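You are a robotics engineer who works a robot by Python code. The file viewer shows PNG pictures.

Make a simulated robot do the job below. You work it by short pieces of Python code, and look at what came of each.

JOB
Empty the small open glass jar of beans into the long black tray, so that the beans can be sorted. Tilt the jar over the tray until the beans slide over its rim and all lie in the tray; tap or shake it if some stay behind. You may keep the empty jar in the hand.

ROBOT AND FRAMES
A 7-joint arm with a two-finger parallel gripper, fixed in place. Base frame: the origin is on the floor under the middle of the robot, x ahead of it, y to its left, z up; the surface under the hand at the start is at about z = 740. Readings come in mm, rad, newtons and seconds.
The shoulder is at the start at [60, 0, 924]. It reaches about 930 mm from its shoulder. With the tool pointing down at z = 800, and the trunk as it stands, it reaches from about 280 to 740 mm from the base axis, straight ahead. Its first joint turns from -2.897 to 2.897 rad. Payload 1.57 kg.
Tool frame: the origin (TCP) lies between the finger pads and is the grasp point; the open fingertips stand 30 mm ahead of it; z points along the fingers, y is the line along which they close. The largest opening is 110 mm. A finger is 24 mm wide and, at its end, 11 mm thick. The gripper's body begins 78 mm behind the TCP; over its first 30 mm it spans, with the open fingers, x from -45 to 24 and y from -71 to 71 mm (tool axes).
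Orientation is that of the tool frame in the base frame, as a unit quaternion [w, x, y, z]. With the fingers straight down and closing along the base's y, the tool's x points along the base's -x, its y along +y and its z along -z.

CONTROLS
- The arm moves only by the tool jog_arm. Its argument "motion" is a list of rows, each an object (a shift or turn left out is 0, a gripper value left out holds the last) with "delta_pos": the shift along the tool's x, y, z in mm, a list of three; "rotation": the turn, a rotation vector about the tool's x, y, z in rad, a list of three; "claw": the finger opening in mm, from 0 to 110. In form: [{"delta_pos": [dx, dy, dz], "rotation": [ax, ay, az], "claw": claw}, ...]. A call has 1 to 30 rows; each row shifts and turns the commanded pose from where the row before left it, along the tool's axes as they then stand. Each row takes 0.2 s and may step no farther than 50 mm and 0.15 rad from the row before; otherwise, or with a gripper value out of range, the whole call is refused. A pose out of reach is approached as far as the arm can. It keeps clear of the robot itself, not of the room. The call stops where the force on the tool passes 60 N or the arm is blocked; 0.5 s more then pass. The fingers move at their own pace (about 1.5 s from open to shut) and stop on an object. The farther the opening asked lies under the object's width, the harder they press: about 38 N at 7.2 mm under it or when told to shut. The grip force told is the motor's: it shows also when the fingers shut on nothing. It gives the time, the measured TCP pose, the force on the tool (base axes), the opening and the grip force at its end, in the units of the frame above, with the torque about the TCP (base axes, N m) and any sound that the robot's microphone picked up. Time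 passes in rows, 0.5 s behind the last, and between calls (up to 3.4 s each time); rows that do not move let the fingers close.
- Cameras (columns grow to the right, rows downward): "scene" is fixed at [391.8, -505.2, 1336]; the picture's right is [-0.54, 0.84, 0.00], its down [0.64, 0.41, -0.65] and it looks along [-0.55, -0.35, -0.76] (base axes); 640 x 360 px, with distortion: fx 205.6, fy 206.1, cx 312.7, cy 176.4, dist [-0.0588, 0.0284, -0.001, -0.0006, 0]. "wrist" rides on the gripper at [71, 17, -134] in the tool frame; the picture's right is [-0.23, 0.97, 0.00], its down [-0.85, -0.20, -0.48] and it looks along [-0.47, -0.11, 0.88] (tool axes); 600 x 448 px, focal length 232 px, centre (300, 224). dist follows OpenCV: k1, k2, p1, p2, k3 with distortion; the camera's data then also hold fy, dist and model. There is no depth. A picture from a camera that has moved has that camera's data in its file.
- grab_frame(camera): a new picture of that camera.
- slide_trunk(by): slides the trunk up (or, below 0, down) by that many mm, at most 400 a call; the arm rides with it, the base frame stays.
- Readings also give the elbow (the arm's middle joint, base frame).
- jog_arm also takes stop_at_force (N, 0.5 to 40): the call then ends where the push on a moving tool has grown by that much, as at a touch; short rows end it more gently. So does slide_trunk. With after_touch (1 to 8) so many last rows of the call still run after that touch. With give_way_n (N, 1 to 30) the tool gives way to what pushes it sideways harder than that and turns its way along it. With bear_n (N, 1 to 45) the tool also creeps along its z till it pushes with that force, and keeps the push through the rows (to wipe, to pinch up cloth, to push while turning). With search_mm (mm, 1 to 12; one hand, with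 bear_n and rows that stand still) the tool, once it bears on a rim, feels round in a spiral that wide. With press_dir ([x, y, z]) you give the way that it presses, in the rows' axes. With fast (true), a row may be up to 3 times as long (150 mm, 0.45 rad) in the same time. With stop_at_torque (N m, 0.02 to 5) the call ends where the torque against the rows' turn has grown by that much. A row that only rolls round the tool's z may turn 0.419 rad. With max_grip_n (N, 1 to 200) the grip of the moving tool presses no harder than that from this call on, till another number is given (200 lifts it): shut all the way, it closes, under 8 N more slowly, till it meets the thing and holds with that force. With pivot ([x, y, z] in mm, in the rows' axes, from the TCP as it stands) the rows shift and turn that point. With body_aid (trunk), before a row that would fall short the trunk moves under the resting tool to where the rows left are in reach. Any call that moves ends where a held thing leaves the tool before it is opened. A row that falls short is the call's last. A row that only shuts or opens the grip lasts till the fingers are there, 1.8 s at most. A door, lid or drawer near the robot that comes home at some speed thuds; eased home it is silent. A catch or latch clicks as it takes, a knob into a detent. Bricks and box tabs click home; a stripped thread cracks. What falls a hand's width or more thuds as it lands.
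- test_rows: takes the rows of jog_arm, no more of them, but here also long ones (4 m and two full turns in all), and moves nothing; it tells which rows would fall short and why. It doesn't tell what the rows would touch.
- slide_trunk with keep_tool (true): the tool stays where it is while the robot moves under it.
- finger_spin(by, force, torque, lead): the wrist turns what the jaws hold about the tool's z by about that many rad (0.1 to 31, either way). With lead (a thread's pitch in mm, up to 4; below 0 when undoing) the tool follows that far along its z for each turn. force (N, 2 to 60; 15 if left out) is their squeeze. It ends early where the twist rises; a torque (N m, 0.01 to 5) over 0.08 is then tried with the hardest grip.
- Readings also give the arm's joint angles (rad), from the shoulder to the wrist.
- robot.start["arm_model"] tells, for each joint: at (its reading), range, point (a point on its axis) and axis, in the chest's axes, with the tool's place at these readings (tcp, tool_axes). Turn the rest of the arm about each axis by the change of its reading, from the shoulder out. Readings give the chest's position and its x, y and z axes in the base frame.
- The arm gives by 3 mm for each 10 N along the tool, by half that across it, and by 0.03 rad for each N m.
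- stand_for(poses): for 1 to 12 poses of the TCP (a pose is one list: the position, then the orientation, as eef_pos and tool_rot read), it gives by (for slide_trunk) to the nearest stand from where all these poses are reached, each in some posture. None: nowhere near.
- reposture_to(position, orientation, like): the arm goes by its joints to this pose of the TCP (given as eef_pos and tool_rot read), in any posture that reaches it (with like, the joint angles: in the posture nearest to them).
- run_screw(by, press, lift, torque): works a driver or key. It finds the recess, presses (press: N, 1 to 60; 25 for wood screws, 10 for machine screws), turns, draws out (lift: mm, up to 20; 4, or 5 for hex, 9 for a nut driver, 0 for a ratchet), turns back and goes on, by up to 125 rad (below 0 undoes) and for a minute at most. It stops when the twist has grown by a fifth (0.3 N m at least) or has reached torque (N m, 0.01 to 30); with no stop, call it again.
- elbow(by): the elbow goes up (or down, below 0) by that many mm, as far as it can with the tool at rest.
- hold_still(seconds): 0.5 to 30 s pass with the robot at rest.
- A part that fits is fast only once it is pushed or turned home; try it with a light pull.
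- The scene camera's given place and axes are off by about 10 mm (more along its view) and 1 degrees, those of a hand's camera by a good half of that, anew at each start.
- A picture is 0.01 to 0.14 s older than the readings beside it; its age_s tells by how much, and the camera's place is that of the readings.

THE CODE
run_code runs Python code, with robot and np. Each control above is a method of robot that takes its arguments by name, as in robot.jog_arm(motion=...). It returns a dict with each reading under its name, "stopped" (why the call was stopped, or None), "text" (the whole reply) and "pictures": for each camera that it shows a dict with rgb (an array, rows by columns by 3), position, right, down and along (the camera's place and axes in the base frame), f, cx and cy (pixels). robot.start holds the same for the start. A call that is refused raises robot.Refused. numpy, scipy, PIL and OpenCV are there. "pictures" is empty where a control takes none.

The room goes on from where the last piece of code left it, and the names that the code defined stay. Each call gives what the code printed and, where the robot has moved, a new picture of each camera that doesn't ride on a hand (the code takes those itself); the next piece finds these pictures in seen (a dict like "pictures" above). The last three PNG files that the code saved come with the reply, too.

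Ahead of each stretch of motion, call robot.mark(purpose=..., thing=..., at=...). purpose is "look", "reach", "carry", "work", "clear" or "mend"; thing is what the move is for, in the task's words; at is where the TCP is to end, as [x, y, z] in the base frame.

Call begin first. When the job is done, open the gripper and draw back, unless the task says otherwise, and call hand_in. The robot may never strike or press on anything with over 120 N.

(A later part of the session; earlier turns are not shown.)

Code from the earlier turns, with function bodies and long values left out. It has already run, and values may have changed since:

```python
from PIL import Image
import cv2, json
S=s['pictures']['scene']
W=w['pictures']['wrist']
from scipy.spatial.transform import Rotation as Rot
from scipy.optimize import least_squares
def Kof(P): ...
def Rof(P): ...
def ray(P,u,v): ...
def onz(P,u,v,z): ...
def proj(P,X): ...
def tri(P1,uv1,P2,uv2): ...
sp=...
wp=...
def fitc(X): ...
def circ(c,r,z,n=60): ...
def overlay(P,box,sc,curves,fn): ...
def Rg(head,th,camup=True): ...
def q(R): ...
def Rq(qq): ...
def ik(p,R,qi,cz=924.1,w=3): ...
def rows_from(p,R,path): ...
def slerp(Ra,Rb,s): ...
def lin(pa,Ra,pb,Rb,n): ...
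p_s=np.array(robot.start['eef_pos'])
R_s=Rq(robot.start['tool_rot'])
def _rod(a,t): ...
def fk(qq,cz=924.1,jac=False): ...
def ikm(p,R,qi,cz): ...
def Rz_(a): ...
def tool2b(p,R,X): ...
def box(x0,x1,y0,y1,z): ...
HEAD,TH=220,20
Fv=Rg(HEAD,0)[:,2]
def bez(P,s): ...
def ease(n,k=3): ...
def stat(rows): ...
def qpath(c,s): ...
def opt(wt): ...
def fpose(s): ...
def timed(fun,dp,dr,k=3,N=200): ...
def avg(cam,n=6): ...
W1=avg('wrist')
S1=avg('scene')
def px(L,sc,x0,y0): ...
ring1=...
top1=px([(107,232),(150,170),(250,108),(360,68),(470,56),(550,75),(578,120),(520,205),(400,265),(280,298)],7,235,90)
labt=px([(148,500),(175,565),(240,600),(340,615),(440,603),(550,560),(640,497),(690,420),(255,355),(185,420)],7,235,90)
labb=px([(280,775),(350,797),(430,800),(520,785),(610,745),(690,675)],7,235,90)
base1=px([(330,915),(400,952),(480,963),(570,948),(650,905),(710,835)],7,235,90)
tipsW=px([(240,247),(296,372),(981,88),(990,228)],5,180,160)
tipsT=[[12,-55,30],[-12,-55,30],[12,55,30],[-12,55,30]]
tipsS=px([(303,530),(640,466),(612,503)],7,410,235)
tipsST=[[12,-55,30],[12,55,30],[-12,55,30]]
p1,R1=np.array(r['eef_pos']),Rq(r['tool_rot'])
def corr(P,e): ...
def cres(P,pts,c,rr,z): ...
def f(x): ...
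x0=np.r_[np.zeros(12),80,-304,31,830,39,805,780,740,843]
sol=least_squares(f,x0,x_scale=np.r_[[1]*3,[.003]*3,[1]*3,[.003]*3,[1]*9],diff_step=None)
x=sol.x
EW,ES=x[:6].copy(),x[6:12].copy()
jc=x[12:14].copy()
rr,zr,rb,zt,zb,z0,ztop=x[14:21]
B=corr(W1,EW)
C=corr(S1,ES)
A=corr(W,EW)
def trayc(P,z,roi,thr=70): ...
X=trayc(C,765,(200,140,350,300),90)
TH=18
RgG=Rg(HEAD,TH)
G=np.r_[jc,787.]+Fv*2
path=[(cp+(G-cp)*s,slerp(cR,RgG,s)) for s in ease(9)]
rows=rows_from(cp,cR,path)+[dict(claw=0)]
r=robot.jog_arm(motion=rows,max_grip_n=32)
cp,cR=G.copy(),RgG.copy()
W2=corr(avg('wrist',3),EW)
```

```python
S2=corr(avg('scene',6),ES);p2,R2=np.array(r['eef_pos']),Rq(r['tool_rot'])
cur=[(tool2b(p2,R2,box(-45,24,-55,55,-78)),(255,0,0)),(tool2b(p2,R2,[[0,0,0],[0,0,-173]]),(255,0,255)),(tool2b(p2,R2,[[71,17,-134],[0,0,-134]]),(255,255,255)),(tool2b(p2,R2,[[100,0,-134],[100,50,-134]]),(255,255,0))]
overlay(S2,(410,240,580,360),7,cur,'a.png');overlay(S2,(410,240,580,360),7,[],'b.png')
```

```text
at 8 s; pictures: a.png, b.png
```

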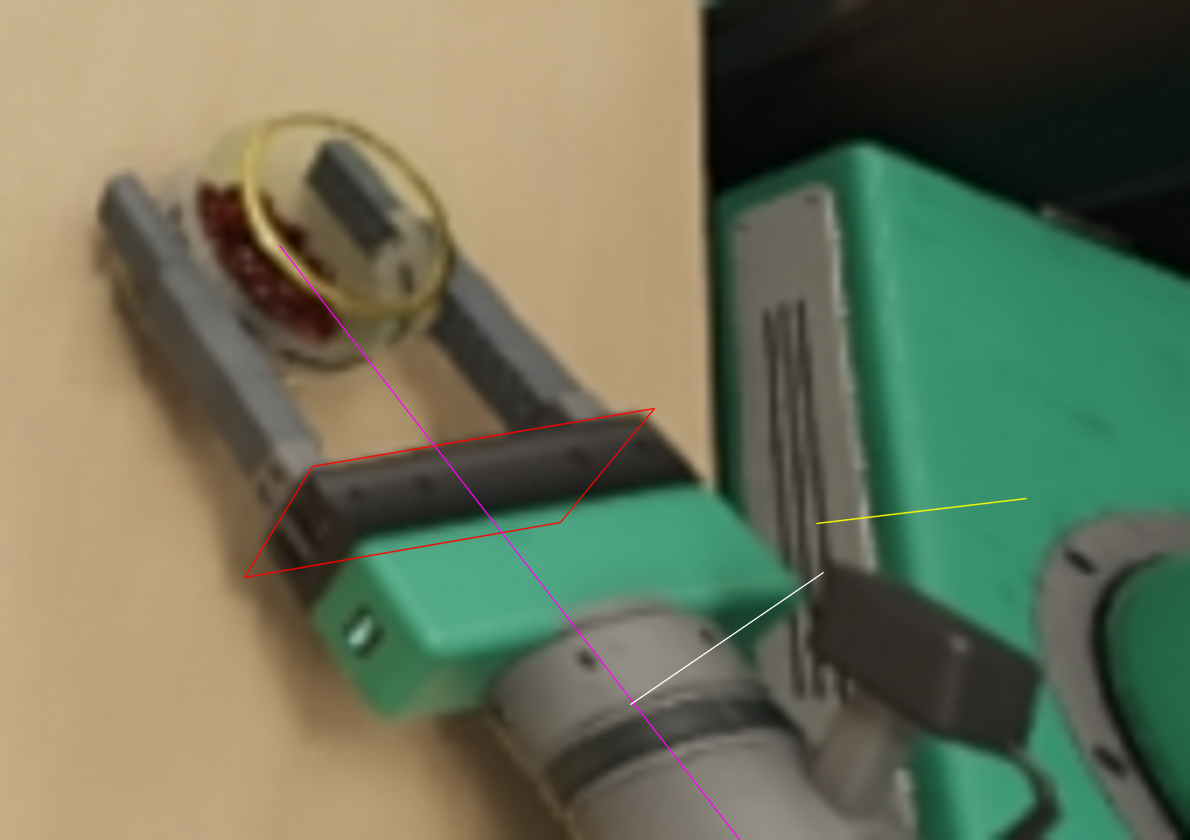

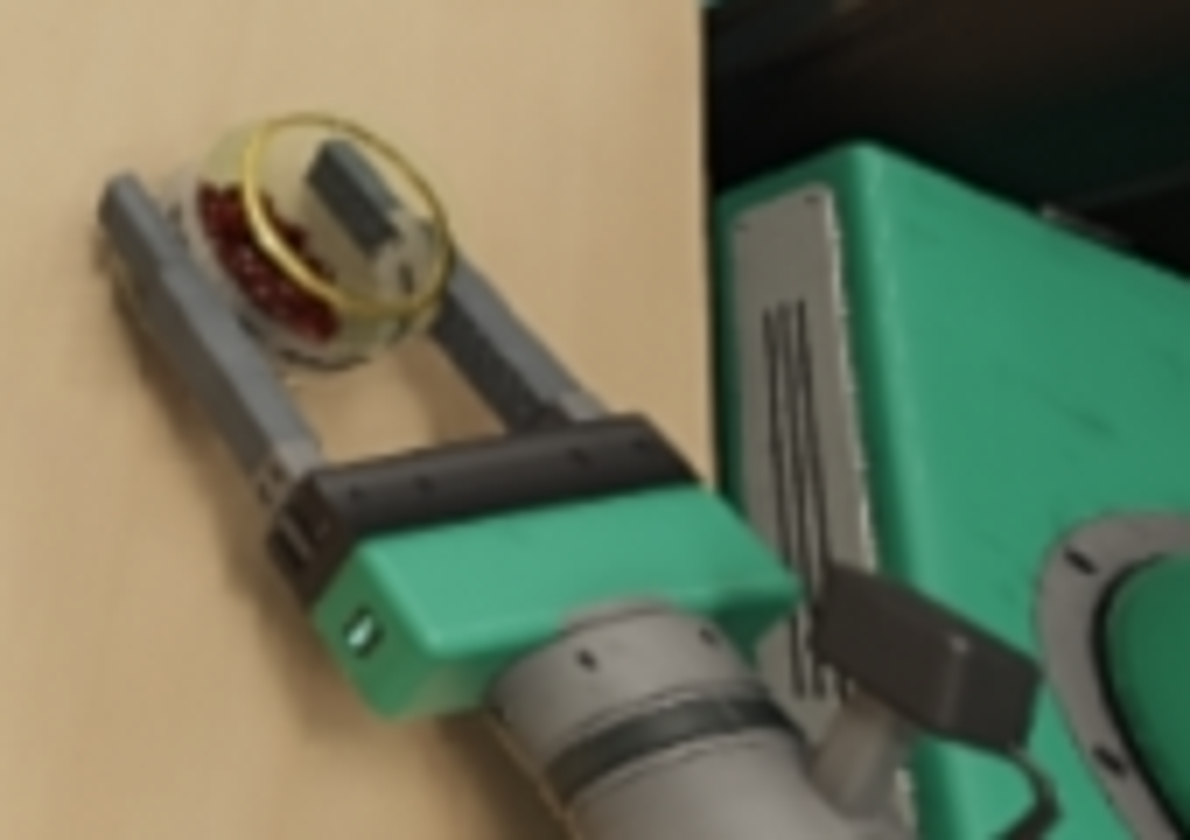

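```python
ja=RgG.T@np.array([0,0,1.]);jb=R2.T@(np.r_[jc,z0]-p2);jm=jb+ja*(ztop-z0)   # jar axis, bottom, mouth in tool frame
def lip_t(R):
    d=R.T@np.array([0,0,-1.]);d=d-ja*(d@ja);return jm+29.5*d/np.linalg.norm(d)
def sm(s): s=np.clip(s,0,1);return s*s*(3-2*s)
HP=264;LIP=np.array([187,-810.])
def pourpose(phi):
    th=18-8*sm((phi-105)/60);R=Rg(HP,th)@Rz_(np.radians(phi))
    zl=784+42*np.clip((100-phi)/45,0,2)**2
    return np.r_[LIP,zl]-R@lip_t(R),R
PH0=55
pe,Re=pourpose(PH0)
def carry(s):
    p=bez([G,G+[0,-10,95],np.r_[(G[:2]*.5+pe[:2]*.5),865],pe+[-20,80,15],pe],s)
    return p,Rg(HEAD+(HP-HEAD)*sm((s-.1)/.9),18)@Rz_(np.radians(PH0)*np.clip((s-.45)/.55,0,1)**1.6)
pc=timed(carry,36,.11,k=4)
pp=[pourpose(a) for a in np.linspace(PH0,165,9)[1:]]
print(len(pc),stat(rows_from(cp,cR,pc)),robot.test_rows(motion=rows_from(cp,cR,pc+pp))['text'])
e1=np.cross(ja,[0,1,0]);e1/=np.linalg.norm(e1);e2=np.cross(ja,e1)
JP=np.array([jb+ja*h+rad*(np.cos(t)*e1+np.sin(t)*e2) for h,rad in ((0,38),(72,38),(107,30)) for t in np.linspace(0,6.28,24)])
FG=[[x,y*sg,z] for x in(-12,12) for sg in(-1,1) for y,z in((49,30),(55,0),(57,-78))]
BD=box(-25,24,-56,56,-78)+box(-28,28,-60,60,-100)+box(-50,0,-30,30,-80)
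CM=box(58,85,3,32,-130)+box(80,106,8,37,-168)
qq=np.array(r['joint angles'])
for p_,R_ in pc+pp:
    qq,e=ik(p_,R_,qq)
    print(p_.round(),'tilt',round(np.degrees(np.arccos(np.clip((R_@ja)[2],-1,1)))),[round(tool2b(p_,R_,X_)[:,2].min()) for X_ in (JP,FG,BD,CM)],qq.round(2),round(e,1),fk(qq)[2][4:6,2].round())
```

```text
21 (np.float64(35.698582428733964), np.float64(0.10903340233648334)) every row is in reach
[  77. -311.  796.] tilt 0 [749, 775, 773, 891] [ 0.4   0.24  0.41  2.35  1.29  0.49 -1.56] 0.0 [892. 871.]
[  80. -319.  811.] tilt 0 [765, 791, 788, 907] [ 0.42  0.22  0.38  2.35  1.32  0.48 -1.63] 0.0 [905. 886.]
[  86. -339.  828.] tilt 0 [781, 807, 805, 923] [ 0.48  0.21  0.34  2.31  1.35  0.45 -1.74] 0.0 [919. 903.]
[  96. -371.  841.] tilt 0 [794, 820, 818, 936] [ 0.55  0.23  0.3   2.25  1.36  0.37 -1.84] 0.0 [931. 916.]
[ 107. -404.  848.] tilt 0 [801, 827, 825, 943] [ 0.61  0.27  0.27  2.18  1.35  0.29 -1.93] 0.0 [938. 923.]
[ 119. -438.  852.] tilt 0 [805, 831, 829, 947] [ 0.67  0.3   0.25  2.11  1.32  0.21 -2.01] 0.0 [944. 927.]
[ 131. -471.  853.] tilt 0 [807, 833, 831, 949] [ 0.73  0.35  0.23  2.04  1.28  0.13 -2.08] 0.0 [948. 929.]
[ 142. -505.  854.] tilt 0 [807, 833, 831, 949] [ 0.78  0.39  0.21  1.98  1.23  0.05 -2.15] 0.0 [950. 929.]
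[ 154. -539.  852.] tilt 1 [806, 831, 829, 947] [ 0.83  0.44  0.19  1.91  1.17 -0.02 -2.21] 0.0 [952. 928.]
[ 166. -572.  850.] tilt 2 [802, 827, 826, 944] [ 0.88  0.48  0.17  1.83  1.1  -0.08 -2.25] 0.0 [953. 925.]
[ 177. -606.  847.] tilt 5 [797, 822, 822, 939] [ 0.92  0.54  0.15  1.76  1.03 -0.14 -2.28] 0.0 [953. 922.]
[ 189. -640.  843.] tilt 9 [792, 815, 817, 933] [ 0.97  0.59  0.14  1.68  0.94 -0.18 -2.3 ] 0.0 [952. 919.]
[ 200. -673.  839.] tilt 13 [785, 808, 811, 926] [ 1.01  0.66  0.12  1.59  0.85 -0.22 -2.3 ] 0.0 [951. 914.]
[ 212. -707.  834.] tilt 18 [778, 799, 805, 916] [ 1.06  0.73  0.1   1.49  0.76 -0.24 -2.29] 0.0 [948. 909.]
[ 222. -738.  829.] tilt 25 [771, 789, 798, 906] [ 1.09  0.81  0.07  1.39  0.67 -0.24 -2.26] 0.0 [943. 904.]
[ 231. -765.  824.] tilt 31 [765, 780, 794, 895] [ 1.12  0.89  0.05  1.29  0.6  -0.23 -2.21] 0.0 [938. 899.]
[ 238. -788.  820.] tilt 37 [760, 773, 790, 884] [ 1.14  0.96  0.03  1.19  0.54 -0.21 -2.15] 0.0 [933. 895.]
[ 244. -807.  817.] tilt 43 [757, 766, 786, 874] [ 1.16  1.04  0.    1.09  0.51 -0.18 -2.07] 0.0 [928. 892.]
[ 247. -818.  814.] tilt 48 [755, 762, 782, 866] [ 1.17  1.09 -0.02  1.02  0.49 -0.15 -2.01] 0.0 [924. 889.]
[ 249. -825.  813.] tilt 51 [754, 759, 780, 862] [ 1.17  1.13 -0.03  0.98  0.48 -0.13 -1.97] 0.0 [921. 888.]
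[ 250. -829.  812.] tilt 52 [754, 758, 779, 859] [ 1.17  1.14 -0.03  0.95  0.48 -0.12 -1.95] 0.0 [920. 888.]
[ 250. -832.  805.] tilt 65 [751, 749, 771, 837] [ 1.17  1.17 -0.04  0.92  0.48 -0.12 -1.71] 0.0 [913. 881.]
[ 247. -835.  806.] tilt 78 [759, 749, 774, 823] [ 1.18  1.18 -0.03  0.91  0.47 -0.11 -1.48] 0.0 [913. 881.]
[ 241. -837.  814.] tilt 90 [776, 757, 782, 815] [ 1.19  1.16 -0.03  0.92  0.46 -0.11 -1.25] 0.0 [920. 889.]
[ 232. -837.  825.] tilt 102 [783, 768, 791, 809] [ 1.21  1.12 -0.02  0.94  0.45 -0.11 -1.01] 0.0 [931. 900.]
[ 221. -836.  836.] tilt 115 [783, 782, 800, 796] [ 1.22  1.08 -0.    0.99  0.44 -0.16 -0.77] 0.0 [936. 903.]
[ 208. -831.  843.] tilt 128 [783, 796, 807, 782] [ 1.23  1.03  0.02  1.05  0.44 -0.24 -0.52] 0.0 [935. 900.]
[ 197. -824.  848.] tilt 139 [783, 809, 815, 772] [ 1.25  0.98  0.06  1.11  0.45 -0.33 -0.26] 0.0 [933. 895.]
[ 189. -817.  850.] tilt 148 [783, 821, 825, 769] [ 1.25  0.94  0.08  1.16  0.45 -0.38 -0.01] 0.0 [932. 892.]
at 8 s; pictures: scene
```

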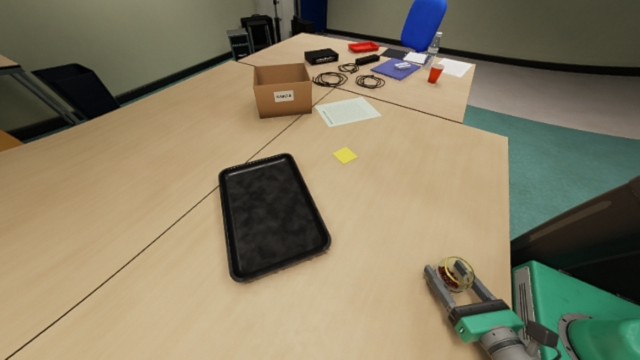

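```python
def pourpose(phi):
    th=18-8*sm((phi-105)/60);R=Rg(HP,th)@Rz_(np.radians(phi))
    p=np.r_[LIP,0]-R@lip_t(R);p[2]=824+42*sm((phi-85)/85);return p,R
pe,Re=pourpose(PH0)
def carry(s):
    p=bez([G,G+[0,-10,90],np.r_[(G[:2]*.5+pe[:2]*.5),865],pe+[-20,80,25],pe],s)
    return p,Rg(HEAD+(HP-HEAD)*sm((s-.1)/.9),18)@Rz_(np.radians(PH0)*np.clip((s-.45)/.55,0,1)**1.6)
pc=timed(carry,36,.11,k=4)
pp=[pourpose(a) for a in np.linspace(PH0,165,9)[1:]]
print(len(pc),stat(rows_from(cp,cR,pc)),robot.test_rows(motion=rows_from(cp,cR,pc+pp))['text'])
for p_,R_ in pc+pp:
    print(p_.round(),'tilt',round(np.degrees(np.arccos(np.clip((R_@ja)[2],-1,1)))),[round(tool2b(p_,R_,X_)[:,2].min()) for X_ in (JP,FG,BD,CM)])
```

```text
21 (np.float64(35.6097613507019), np.float64(0.10876244013239145)) every row is in reach
[  77. -311.  796.] tilt 0 [749, 775, 773, 891]
[  80. -320.  811.] tilt 0 [764, 790, 788, 906]
[  86. -340.  827.] tilt 0 [780, 806, 804, 922]
[  97. -372.  840.] tilt 0 [793, 819, 817, 935]
[ 108. -405.  847.] tilt 0 [801, 827, 824, 943]
[ 119. -438.  852.] tilt 0 [806, 831, 829, 947]
[ 131. -472.  855.] tilt 0 [808, 834, 832, 950]
[ 142. -505.  856.] tilt 0 [810, 836, 834, 952]
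[ 154. -539.  857.] tilt 1 [810, 836, 834, 952]
[ 166. -573.  856.] tilt 2 [808, 833, 832, 950]
[ 177. -606.  855.] tilt 5 [805, 830, 829, 947]
[ 189. -640.  853.] tilt 9 [801, 825, 826, 942]
[ 201. -673.  850.] tilt 13 [796, 818, 822, 936]
[ 212. -707.  846.] tilt 19 [790, 811, 817, 928]
[ 223. -739.  842.] tilt 25 [784, 802, 812, 919]
[ 231. -765.  838.] tilt 31 [779, 794, 807, 909]
[ 238. -788.  834.] tilt 37 [774, 787, 804, 898]
[ 244. -807.  830.] tilt 43 [770, 779, 799, 887]
[ 247. -818.  827.] tilt 48 [768, 775, 795, 879]
[ 249. -825.  825.] tilt 51 [766, 771, 792, 874]
[ 250. -829.  824.] tilt 52 [766, 770, 791, 871]
[ 250. -832.  824.] tilt 65 [770, 767, 790, 856]
[ 247. -835.  824.] tilt 78 [777, 767, 792, 841]
[ 241. -837.  826.] tilt 90 [789, 769, 795, 827]
[ 232. -837.  833.] tilt 102 [791, 776, 799, 816]
[ 221. -836.  842.] tilt 115 [790, 788, 806, 803]
[ 208. -831.  852.] tilt 128 [792, 804, 816, 791]
[ 197. -824.  861.] tilt 139 [796, 822, 828, 784]
[ 189. -817.  866.] tilt 148 [799, 836, 841, 784]
at 8 s; pictures: scene
```

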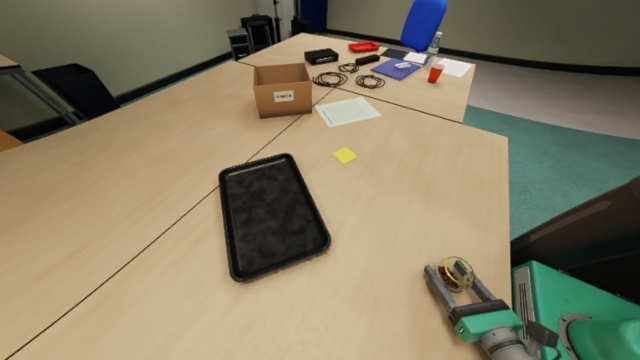

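```python
robot.mark(purpose='carry',thing='jar of beans, to over the long black tray',at=[float(v) for v in pe])
r=robot.jog_arm(motion=rows_from(cp,cR,pc));print(r['text'])
cp,cR=pc[-1]
p3,R3=np.array(r['eef_pos']),Rq(r['tool_rot'])
print(p3-cp,Rot.from_matrix(cR.T@R3).as_rotvec())
def jcirc(p,R,h,rad): return tool2b(p,R,[jb+ja*h+rad*(np.cos(t)*e1+np.sin(t)*e2) for t in np.linspace(0,2*np.pi,50)])
W3=corr(avg('wrist',3),EW);S3=corr(avg('scene',4),ES)
overlay(W3,(0,0,600,448),2,[(jcirc(p3,R3,zr-z0,rr),(255,0,0)),(circ(LIP,20,743),(0,255,0))],'a.png')
overlay(S3,(190,130,430,360),4,[(circ(LIP,20,743),(0,255,0))],'b.png')
```

```text
clock: 12.9
eef_pos: [251.9, -829.0, 825.3]
tool_rot: [-0.207, -0.205, 0.781, -0.552]
ft_force: [-0.8, 0.6, -2.5]
ft_torque: [-0.02, 0.03, 0.0]
opening: 75.0
grip_force: 28.9
joint angles: [1.168, 1.107, -0.002, 0.937, 0.483, -0.106, -1.963]
elbow: [178.2, -272.4, 1033.8]
joints allow a turn about the tool's z of: [4.887, -1.047]
trunk travel left (down, up): [-331.0, 259.0]
chest position: [-0.6, -0.4, 924.1]
chest axes: [[1.0, 0.0, 0.0001], [0.0, 1.0, 0.0003], [-0.0001, -0.0003, 1.0]]
[ 2.099 -0.469  1.3  ] [ 0.005  0.001 -0.005]
at 13 s; pictures: scene, a.png, b.png
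```

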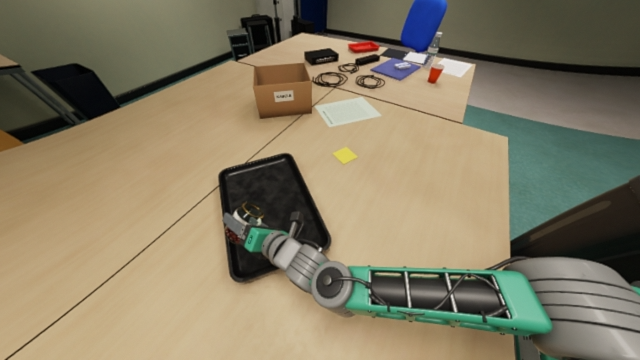

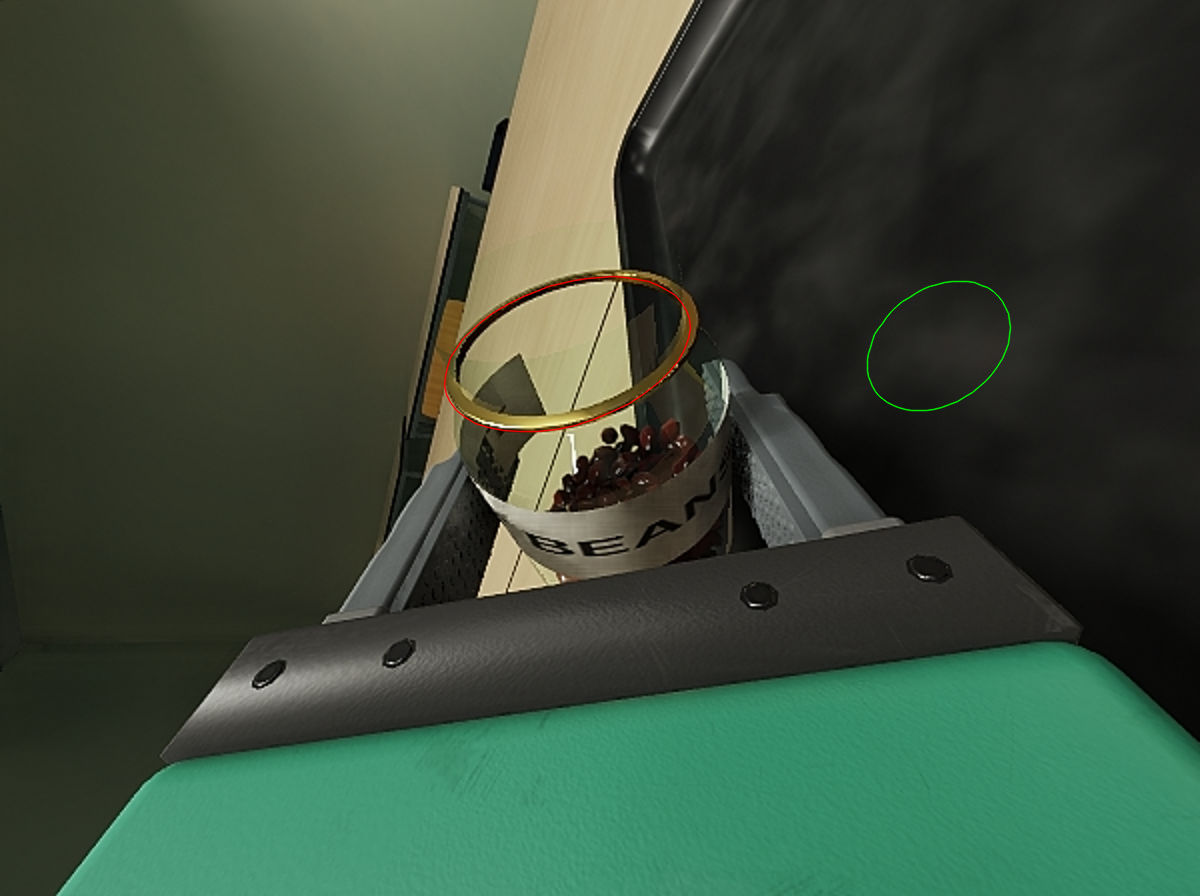

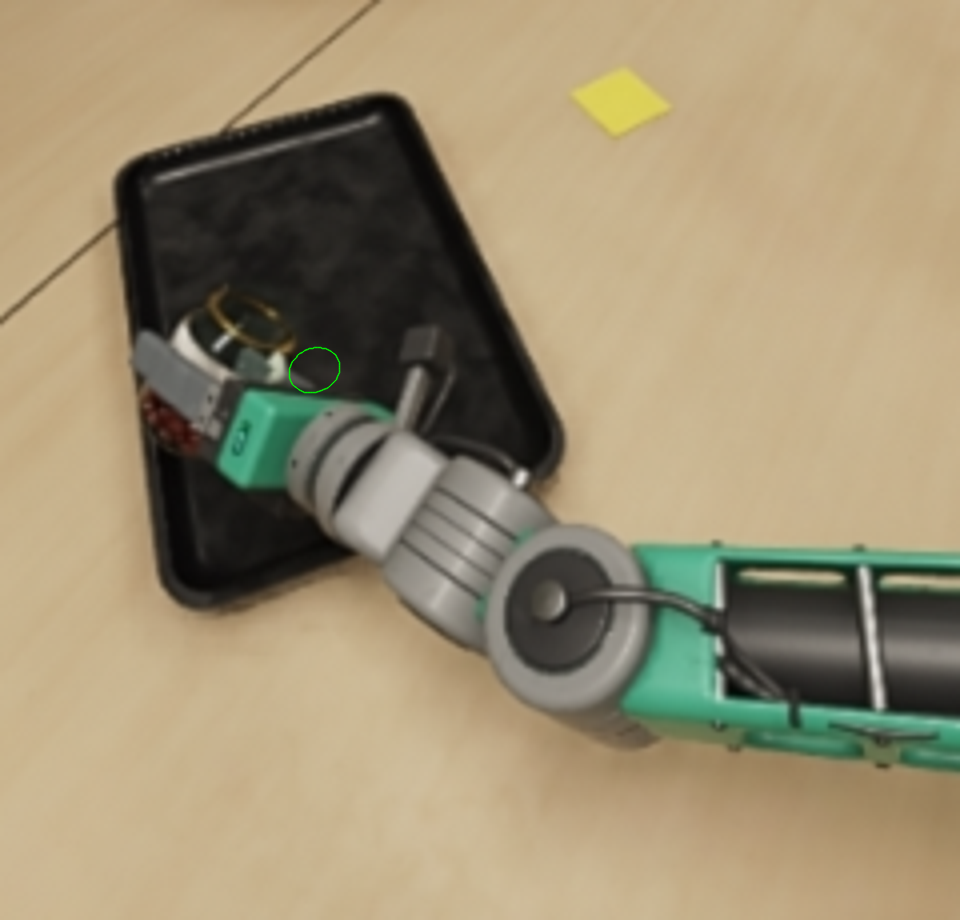

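```python
phis=[57,61,67,73,79,85,90,95,99,102.5,106,109,112,115,118,121,123.5,125]
pp=[pourpose(a) for a in phis]
robot.mark(purpose='work',thing='pour the beans from the jar into the long black tray',at=[float(v) for v in pourpose(165)[0]])
r=robot.jog_arm(motion=rows_from(cp,cR,pp));print(r['text'])
cp,cR=pp[-1]
def look():
    p3,R3=np.array(r['eef_pos']),Rq(r['tool_rot'])
    print(p3-cp,Rot.from_matrix(cR.T@R3).as_rotvec())
    W3=corr(avg('wrist',2),EW);S3=corr(avg('scene',4),ES)
    overlay(W3,(0,0,600,448),2,[],'a.png')
    overlay(S3,(190,130,430,360),4,[],'b.png');return W3,S3
W4,S4=look()
```

```text
clock: 17.4
eef_pos: [219.5, -834.6, 841.7]
tool_rot: [0.151, 0.276, 0.748, -0.585]
ft_force: [0.4, -0.3, -1.4]
ft_torque: [-0.01, -0.03, 0.02]
opening: 75.2
grip_force: 29.1
joint angles: [1.223, 1.03, 0.059, 0.962, 0.436, -0.162, -0.761]
elbow: [160.0, -276.1, 1042.2]
joints allow a turn about the tool's z of: [3.665, -2.094]
trunk travel left (down, up): [-331.0, 259.0]
chest position: [-0.5, -0.3, 924.1]
chest axes: [[1.0, 0.0, 0.0], [0.0, 1.0, 0.0003], [0.0, -0.0003, 1.0]]
[-0.079  0.635 -1.449] [ 0.001 -0.005 -0.006]
at 18 s; pictures: scene, a.png, b.png
```

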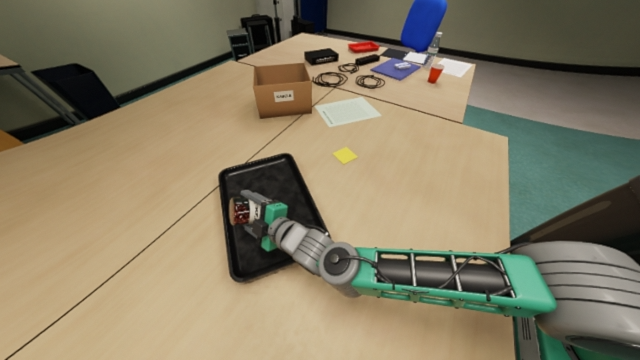

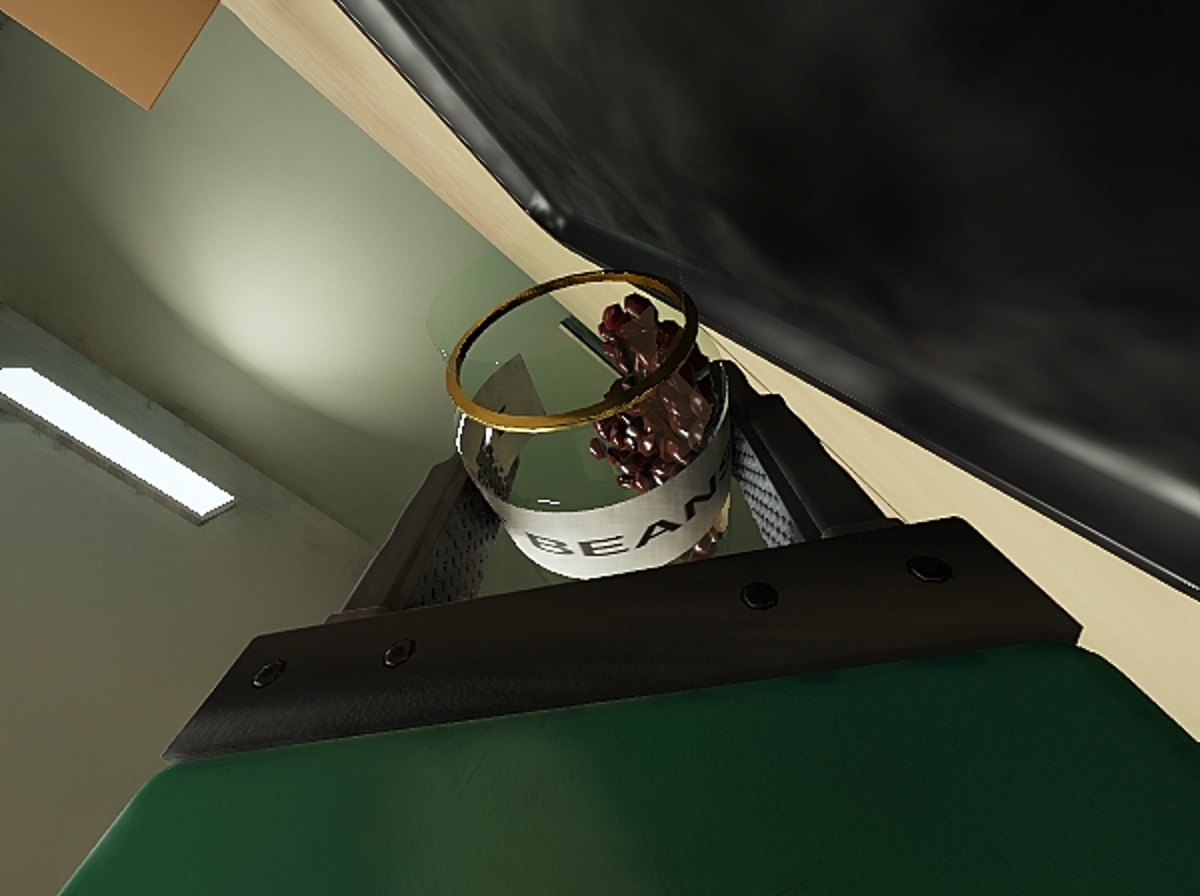

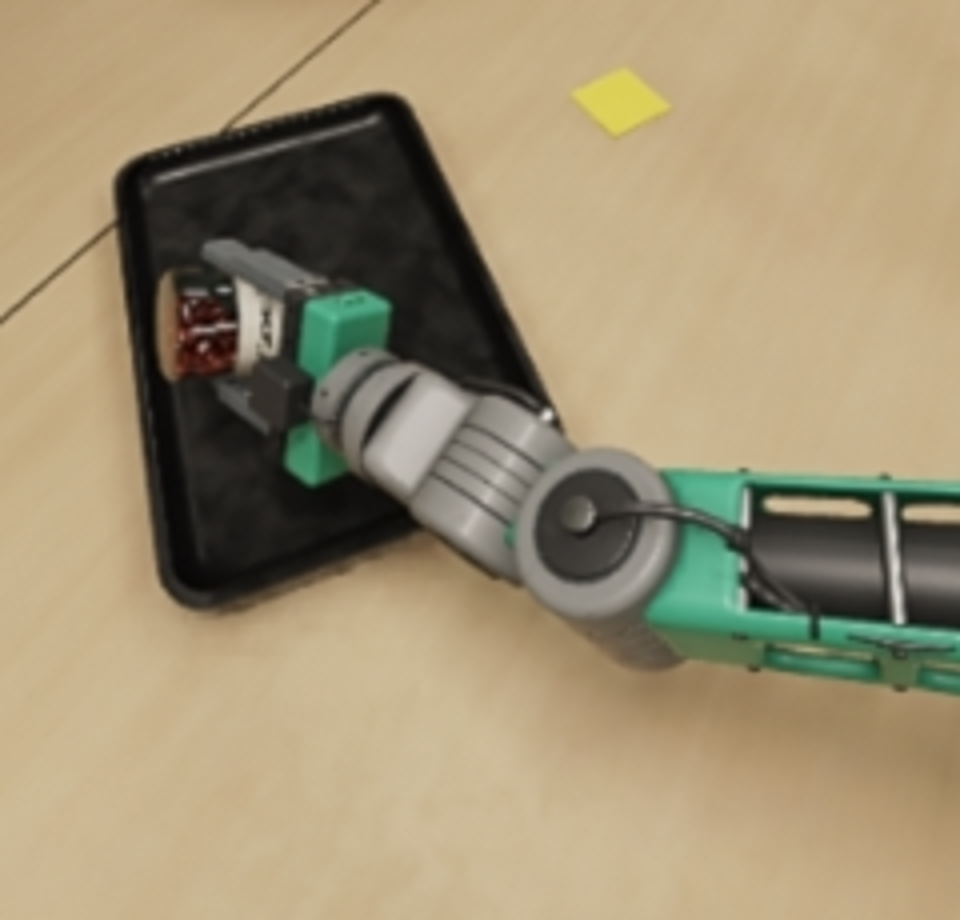

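```python
phis=125+40*ease(22,2)
pp=[pourpose(a) for a in phis]
rows=rows_from(cp,cR,pp)+[{}]*3
print(robot.test_rows(motion=rows)['text'])
r=robot.jog_arm(motion=rows);print(r['text'])
cp,cR=pp[-1]
W5,S5=look()
```

```text
every row is in reach
clock: 22.6
eef_pos: [190.8, -816.3, 865.1]
tool_rot: [0.363, 0.498, 0.582, -0.531]
ft_force: [-0.3, 0.4, -1.4]
mean force: [-0.16, 0.36, -1.24]
ft_torque: [0.01, -0.02, 0.0]
opening: 75.0
grip_force: 29.1
joint angles: [1.251, 0.876, 0.155, 1.112, 0.447, -0.346, -0.024]
elbow: [147.6, -259.2, 1073.0]
joints allow a turn about the tool's z of: [2.967, -2.967]
trunk travel left (down, up): [-331.0, 259.0]
chest position: [-0.5, -0.4, 924.1]
chest axes: [[1.0, 0.0, 0.0], [0.0, 1.0, 0.0003], [0.0, -0.0003, 1.0]]
[ 1.831  0.931 -0.481] [ 0.003  0.    -0.001]
at 23 s; pictures: scene, a.png, b.png
```

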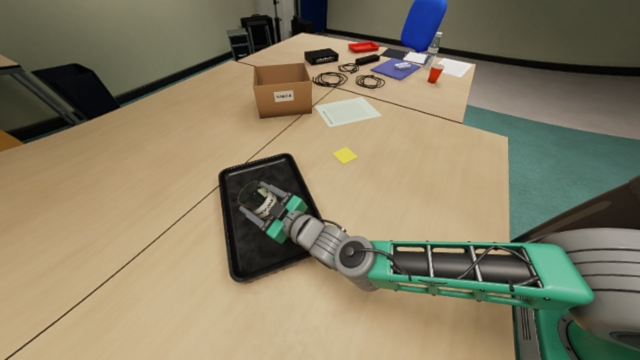

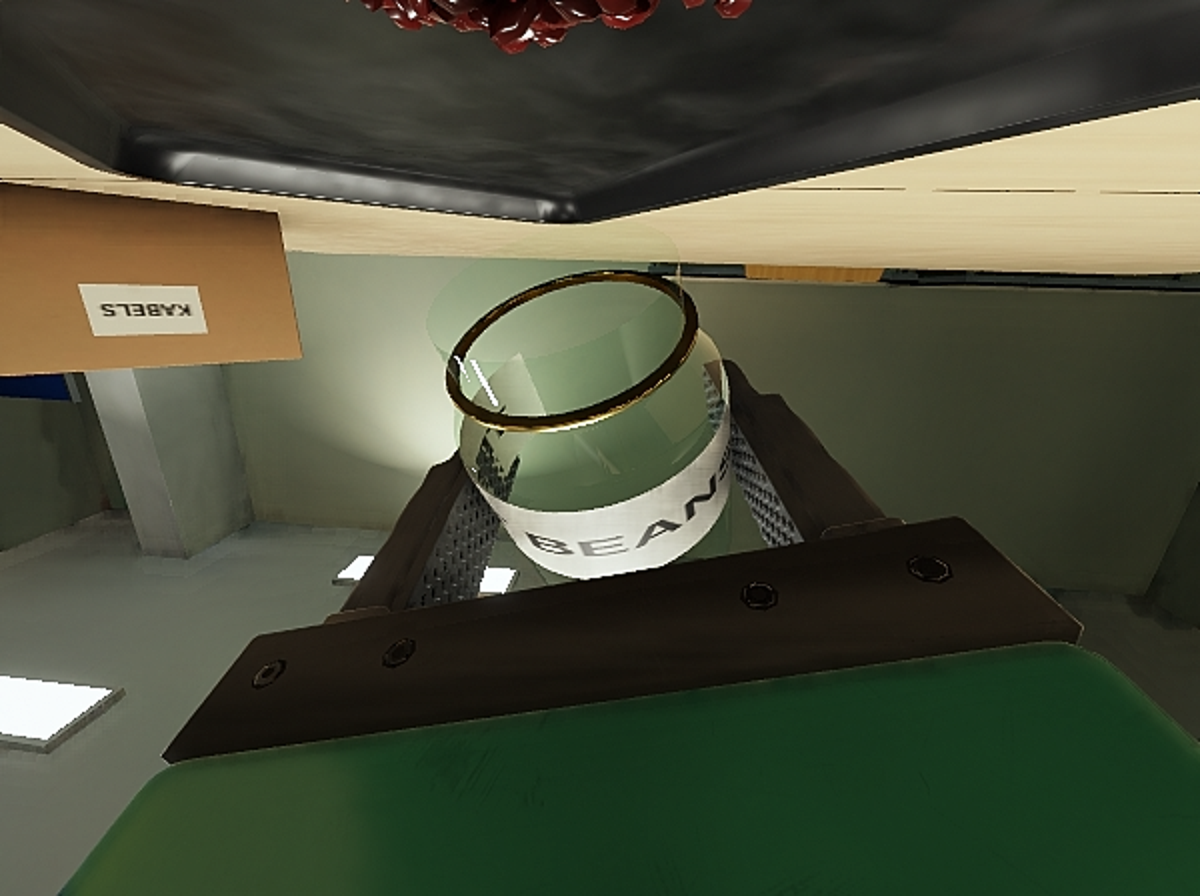

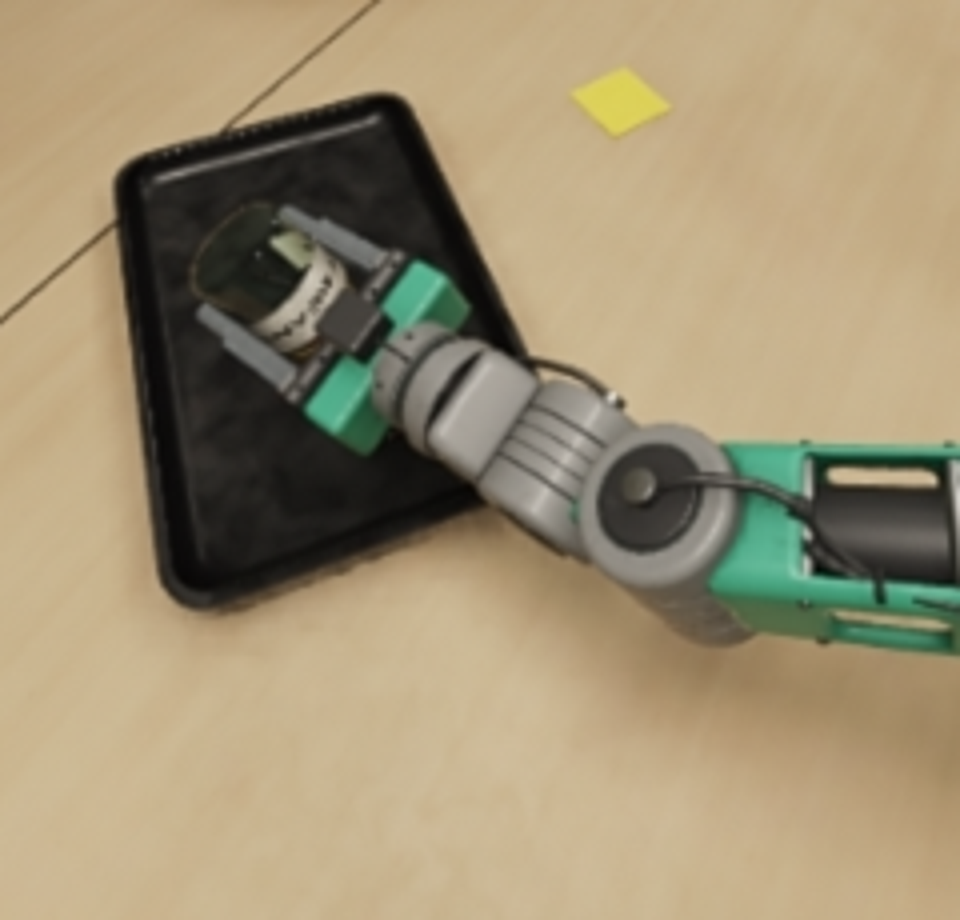

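```python
W6=corr(avg('wrist',4),EW);S6=corr(avg('scene',8),ES)
overlay(W6,(195,100,385,305),5,[],'a.png')
Sg=dict(S6);Sg['rgb']=(255*(S6['rgb']/255.)**.6).astype(np.uint8)
overlay(Sg,(225,170,305,245),12,[],'b.png')
# plan for drawing back: lift, roll upright, draw toward the robot's side of the tray
pE=np.array([130,-480,885.]);ps_=cp.copy()
def back(s):
    p=bez([ps_,ps_+[0,15,55],pE+[25,-130,20],pE],s)
    return p,Rg(HP+(235-HP)*sm(s),10+8*sm(s*2))@Rz_(np.radians(165*(1-s)))
pb=timed(back,36,.145,k=3)
print(len(pb),stat(rows_from(cp,cR,pb)),robot.test_rows(motion=rows_from(cp,cR,pb))['text'])
qq=np.array(r['joint angles'])
for p_,R_ in pb:
    qq,e=ik(p_,R_,qq);print(p_.round(),[round(tool2b(p_,R_,X_)[:,2].min()) for X_ in (JP,FG,BD,CM)],qq.round(2),round(e,1))
```

```text
22 (np.float64(22.68872142257728), np.float64(0.13975953490965098)) every row is in reach
[ 189. -816.  868.] [802, 837, 841, 787] [ 1.25  0.87  0.15  1.12  0.44 -0.34 -0.07] 0.0
[ 189. -814.  873.] [807, 838, 842, 793] [ 1.25  0.85  0.15  1.13  0.45 -0.34 -0.16] 0.0
[ 188. -808.  880.] [815, 839, 844, 803] [ 1.25  0.83  0.15  1.16  0.46 -0.32 -0.3 ] 0.0
[ 187. -800.  885.] [824, 840, 847, 816] [ 1.23  0.79  0.15  1.19  0.48 -0.3  -0.43] 0.0
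[ 185. -790.  890.] [832, 841, 851, 831] [ 1.22  0.76  0.15  1.23  0.51 -0.27 -0.55] 0.0
[ 183. -778.  894.] [841, 841, 855, 847] [ 1.2   0.72  0.15  1.27  0.55 -0.25 -0.67] 0.0
[ 181. -764.  898.] [850, 842, 859, 864] [ 1.19  0.68  0.15  1.31  0.59 -0.22 -0.79] 0.0
[ 179. -748.  900.] [858, 843, 863, 881] [ 1.16  0.64  0.15  1.36  0.63 -0.19 -0.91] 0.0
[ 176. -731.  902.] [863, 845, 868, 896] [ 1.14  0.61  0.15  1.41  0.68 -0.16 -1.02] 0.0
[ 173. -713.  903.] [862, 847, 873, 910] [ 1.11  0.57  0.16  1.45  0.74 -0.14 -1.13] 0.0
[ 169. -693.  903.] [857, 846, 872, 920] [ 1.08  0.53  0.17  1.51  0.8  -0.13 -1.23] 0.0
[ 165. -673.  903.] [852, 846, 870, 929] [ 1.05  0.5   0.17  1.56  0.86 -0.11 -1.33] 0.0
[ 162. -651.  903.] [848, 846, 868, 937] [ 1.02  0.47  0.18  1.61  0.92 -0.1  -1.42] 0.0
[ 158. -629.  902.] [844, 847, 868, 945] [ 0.99  0.44  0.19  1.67  0.98 -0.08 -1.52] 0.0
[ 154. -607.  900.] [841, 848, 868, 953] [ 0.95  0.41  0.2   1.72  1.03 -0.06 -1.61] 0.0
[ 150. -585.  898.] [838, 850, 868, 960] [ 0.92  0.37  0.2   1.78  1.08 -0.04 -1.71] 0.0
[ 146. -563.  896.] [837, 852, 865, 966] [ 0.89  0.34  0.21  1.84  1.12 -0.01 -1.8 ] 0.0
[ 142. -541.  893.] [836, 854, 863, 971] [ 0.85  0.31  0.22  1.9   1.16  0.01 -1.9 ] 0.0
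[ 138. -520.  891.] [836, 857, 862, 975] [ 0.82  0.28  0.23  1.96  1.19  0.03 -2.  ] 0.0
[ 134. -499.  888.] [837, 861, 862, 978] [ 0.79  0.25  0.23  2.02  1.21  0.05 -2.09] 0.0
[ 131. -486.  886.] [838, 863, 862, 980] [ 0.77  0.23  0.24  2.06  1.23  0.06 -2.15] 0.0
[ 130. -480.  885.] [839, 864, 862, 980] [ 0.75  0.22  0.24  2.08  1.23  0.06 -2.19] 0.0
at 23 s; pictures: scene, a.png, b.png
```

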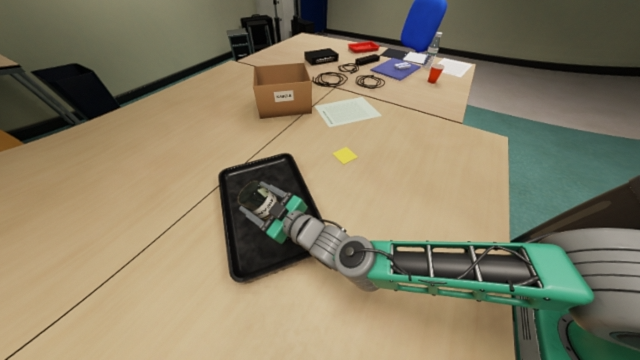

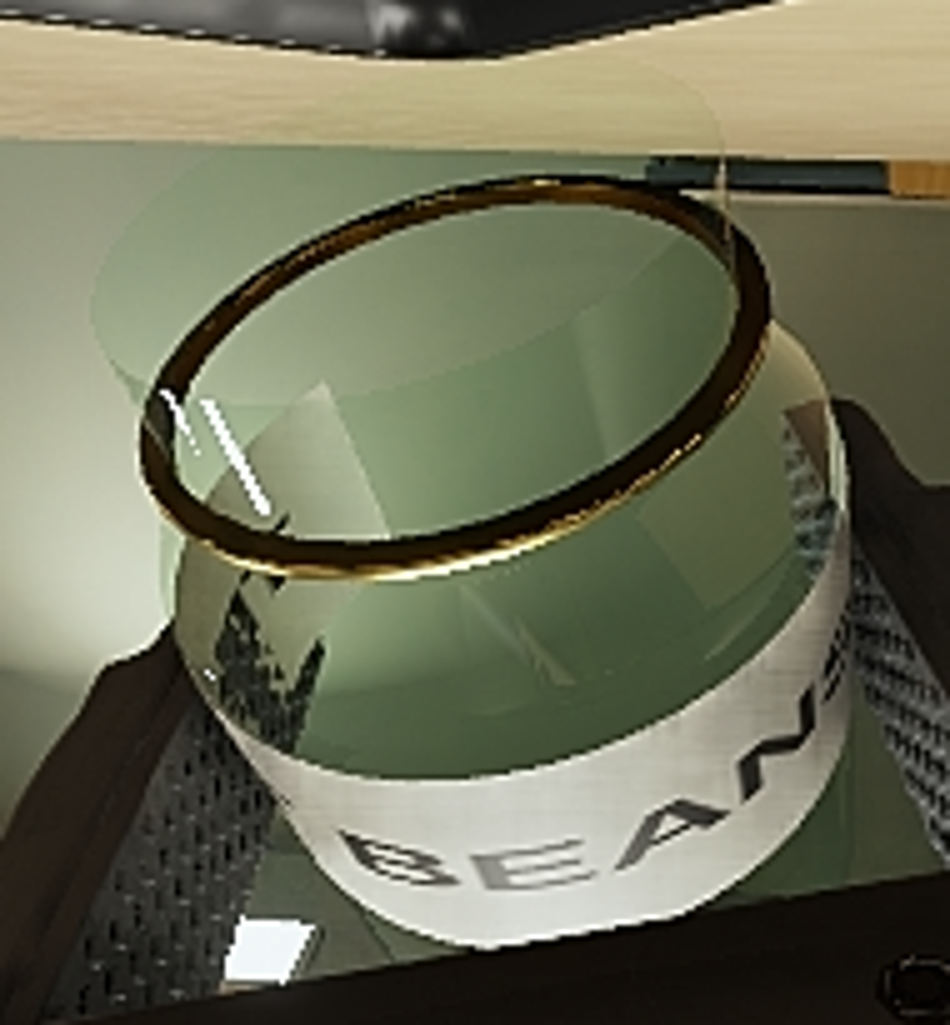

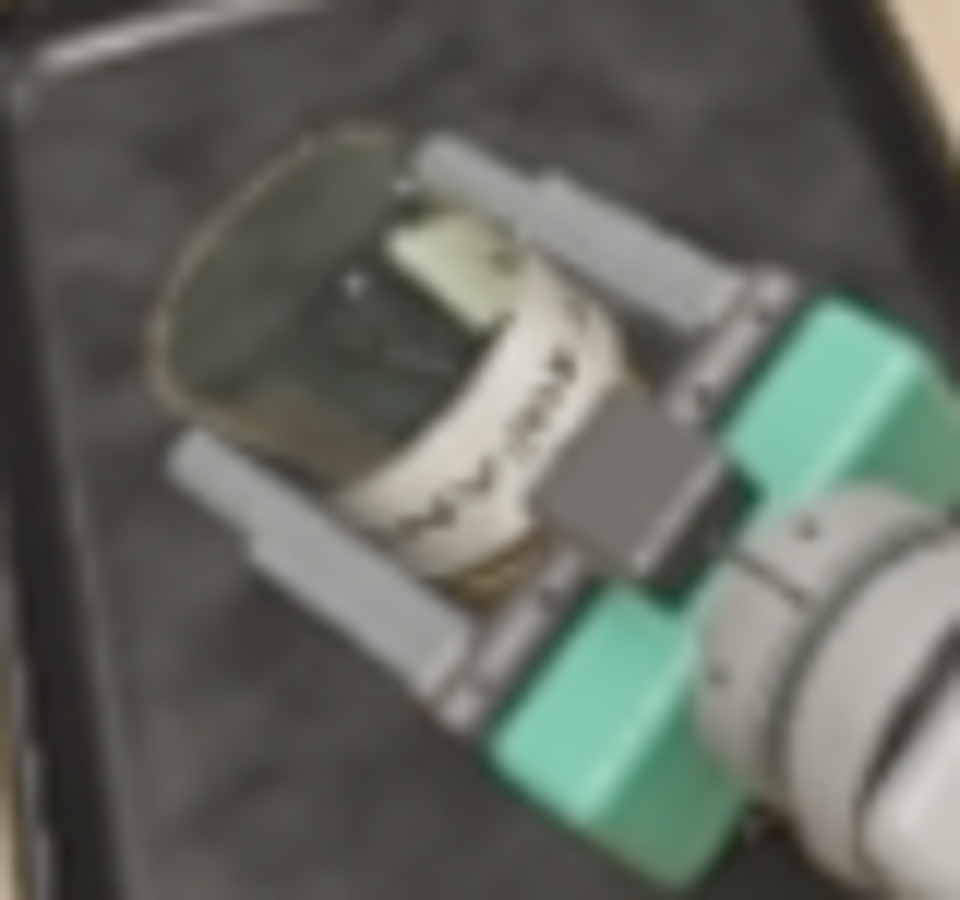

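```python
robot.mark(purpose='clear',thing='empty jar, upright and away from the tray',at=[float(v) for v in pE])
r=robot.jog_arm(motion=rows_from(cp,cR,pb));print(r['text'])
cp,cR=pb[-1]
W7=corr(avg('wrist',3),EW);S7=corr(avg('scene',8),ES)
overlay(W7,(0,0,600,448),2,[],'a.png')
overlay(S7,(170,120,470,360),4,[],'b.png')
d=np.abs(S7['rgb'].astype(int)-S1['rgb'].astype(int)).max(2)
Image.fromarray(np.clip(d*4,0,255).astype(np.uint8)).resize((1280,720)).save('c.png')
```

```text
clock: 27.5
eef_pos: [129.1, -480.3, 884.7]
tool_rot: [-0.522, -0.375, 0.716, -0.272]
ft_force: [0.5, -1.0, -1.6]
ft_torque: [-0.02, -0.01, -0.02]
opening: 75.0
grip_force: 29.2
joint angles: [0.756, 0.188, 0.278, 2.065, 1.232, 0.061, -2.194]
elbow: [156.2, -91.3, 1202.4]
joints allow a turn about the tool's z of: [5.236, -0.698]
trunk travel left (down, up): [-331.0, 259.0]
chest position: [-0.5, -0.2, 924.1]
chest axes: [[1.0, 0.0, 0.0], [0.0, 1.0, 0.0001], [0.0, -0.0001, 1.0]]
at 28 s; pictures: scene, a.png, b.png, c.png
```

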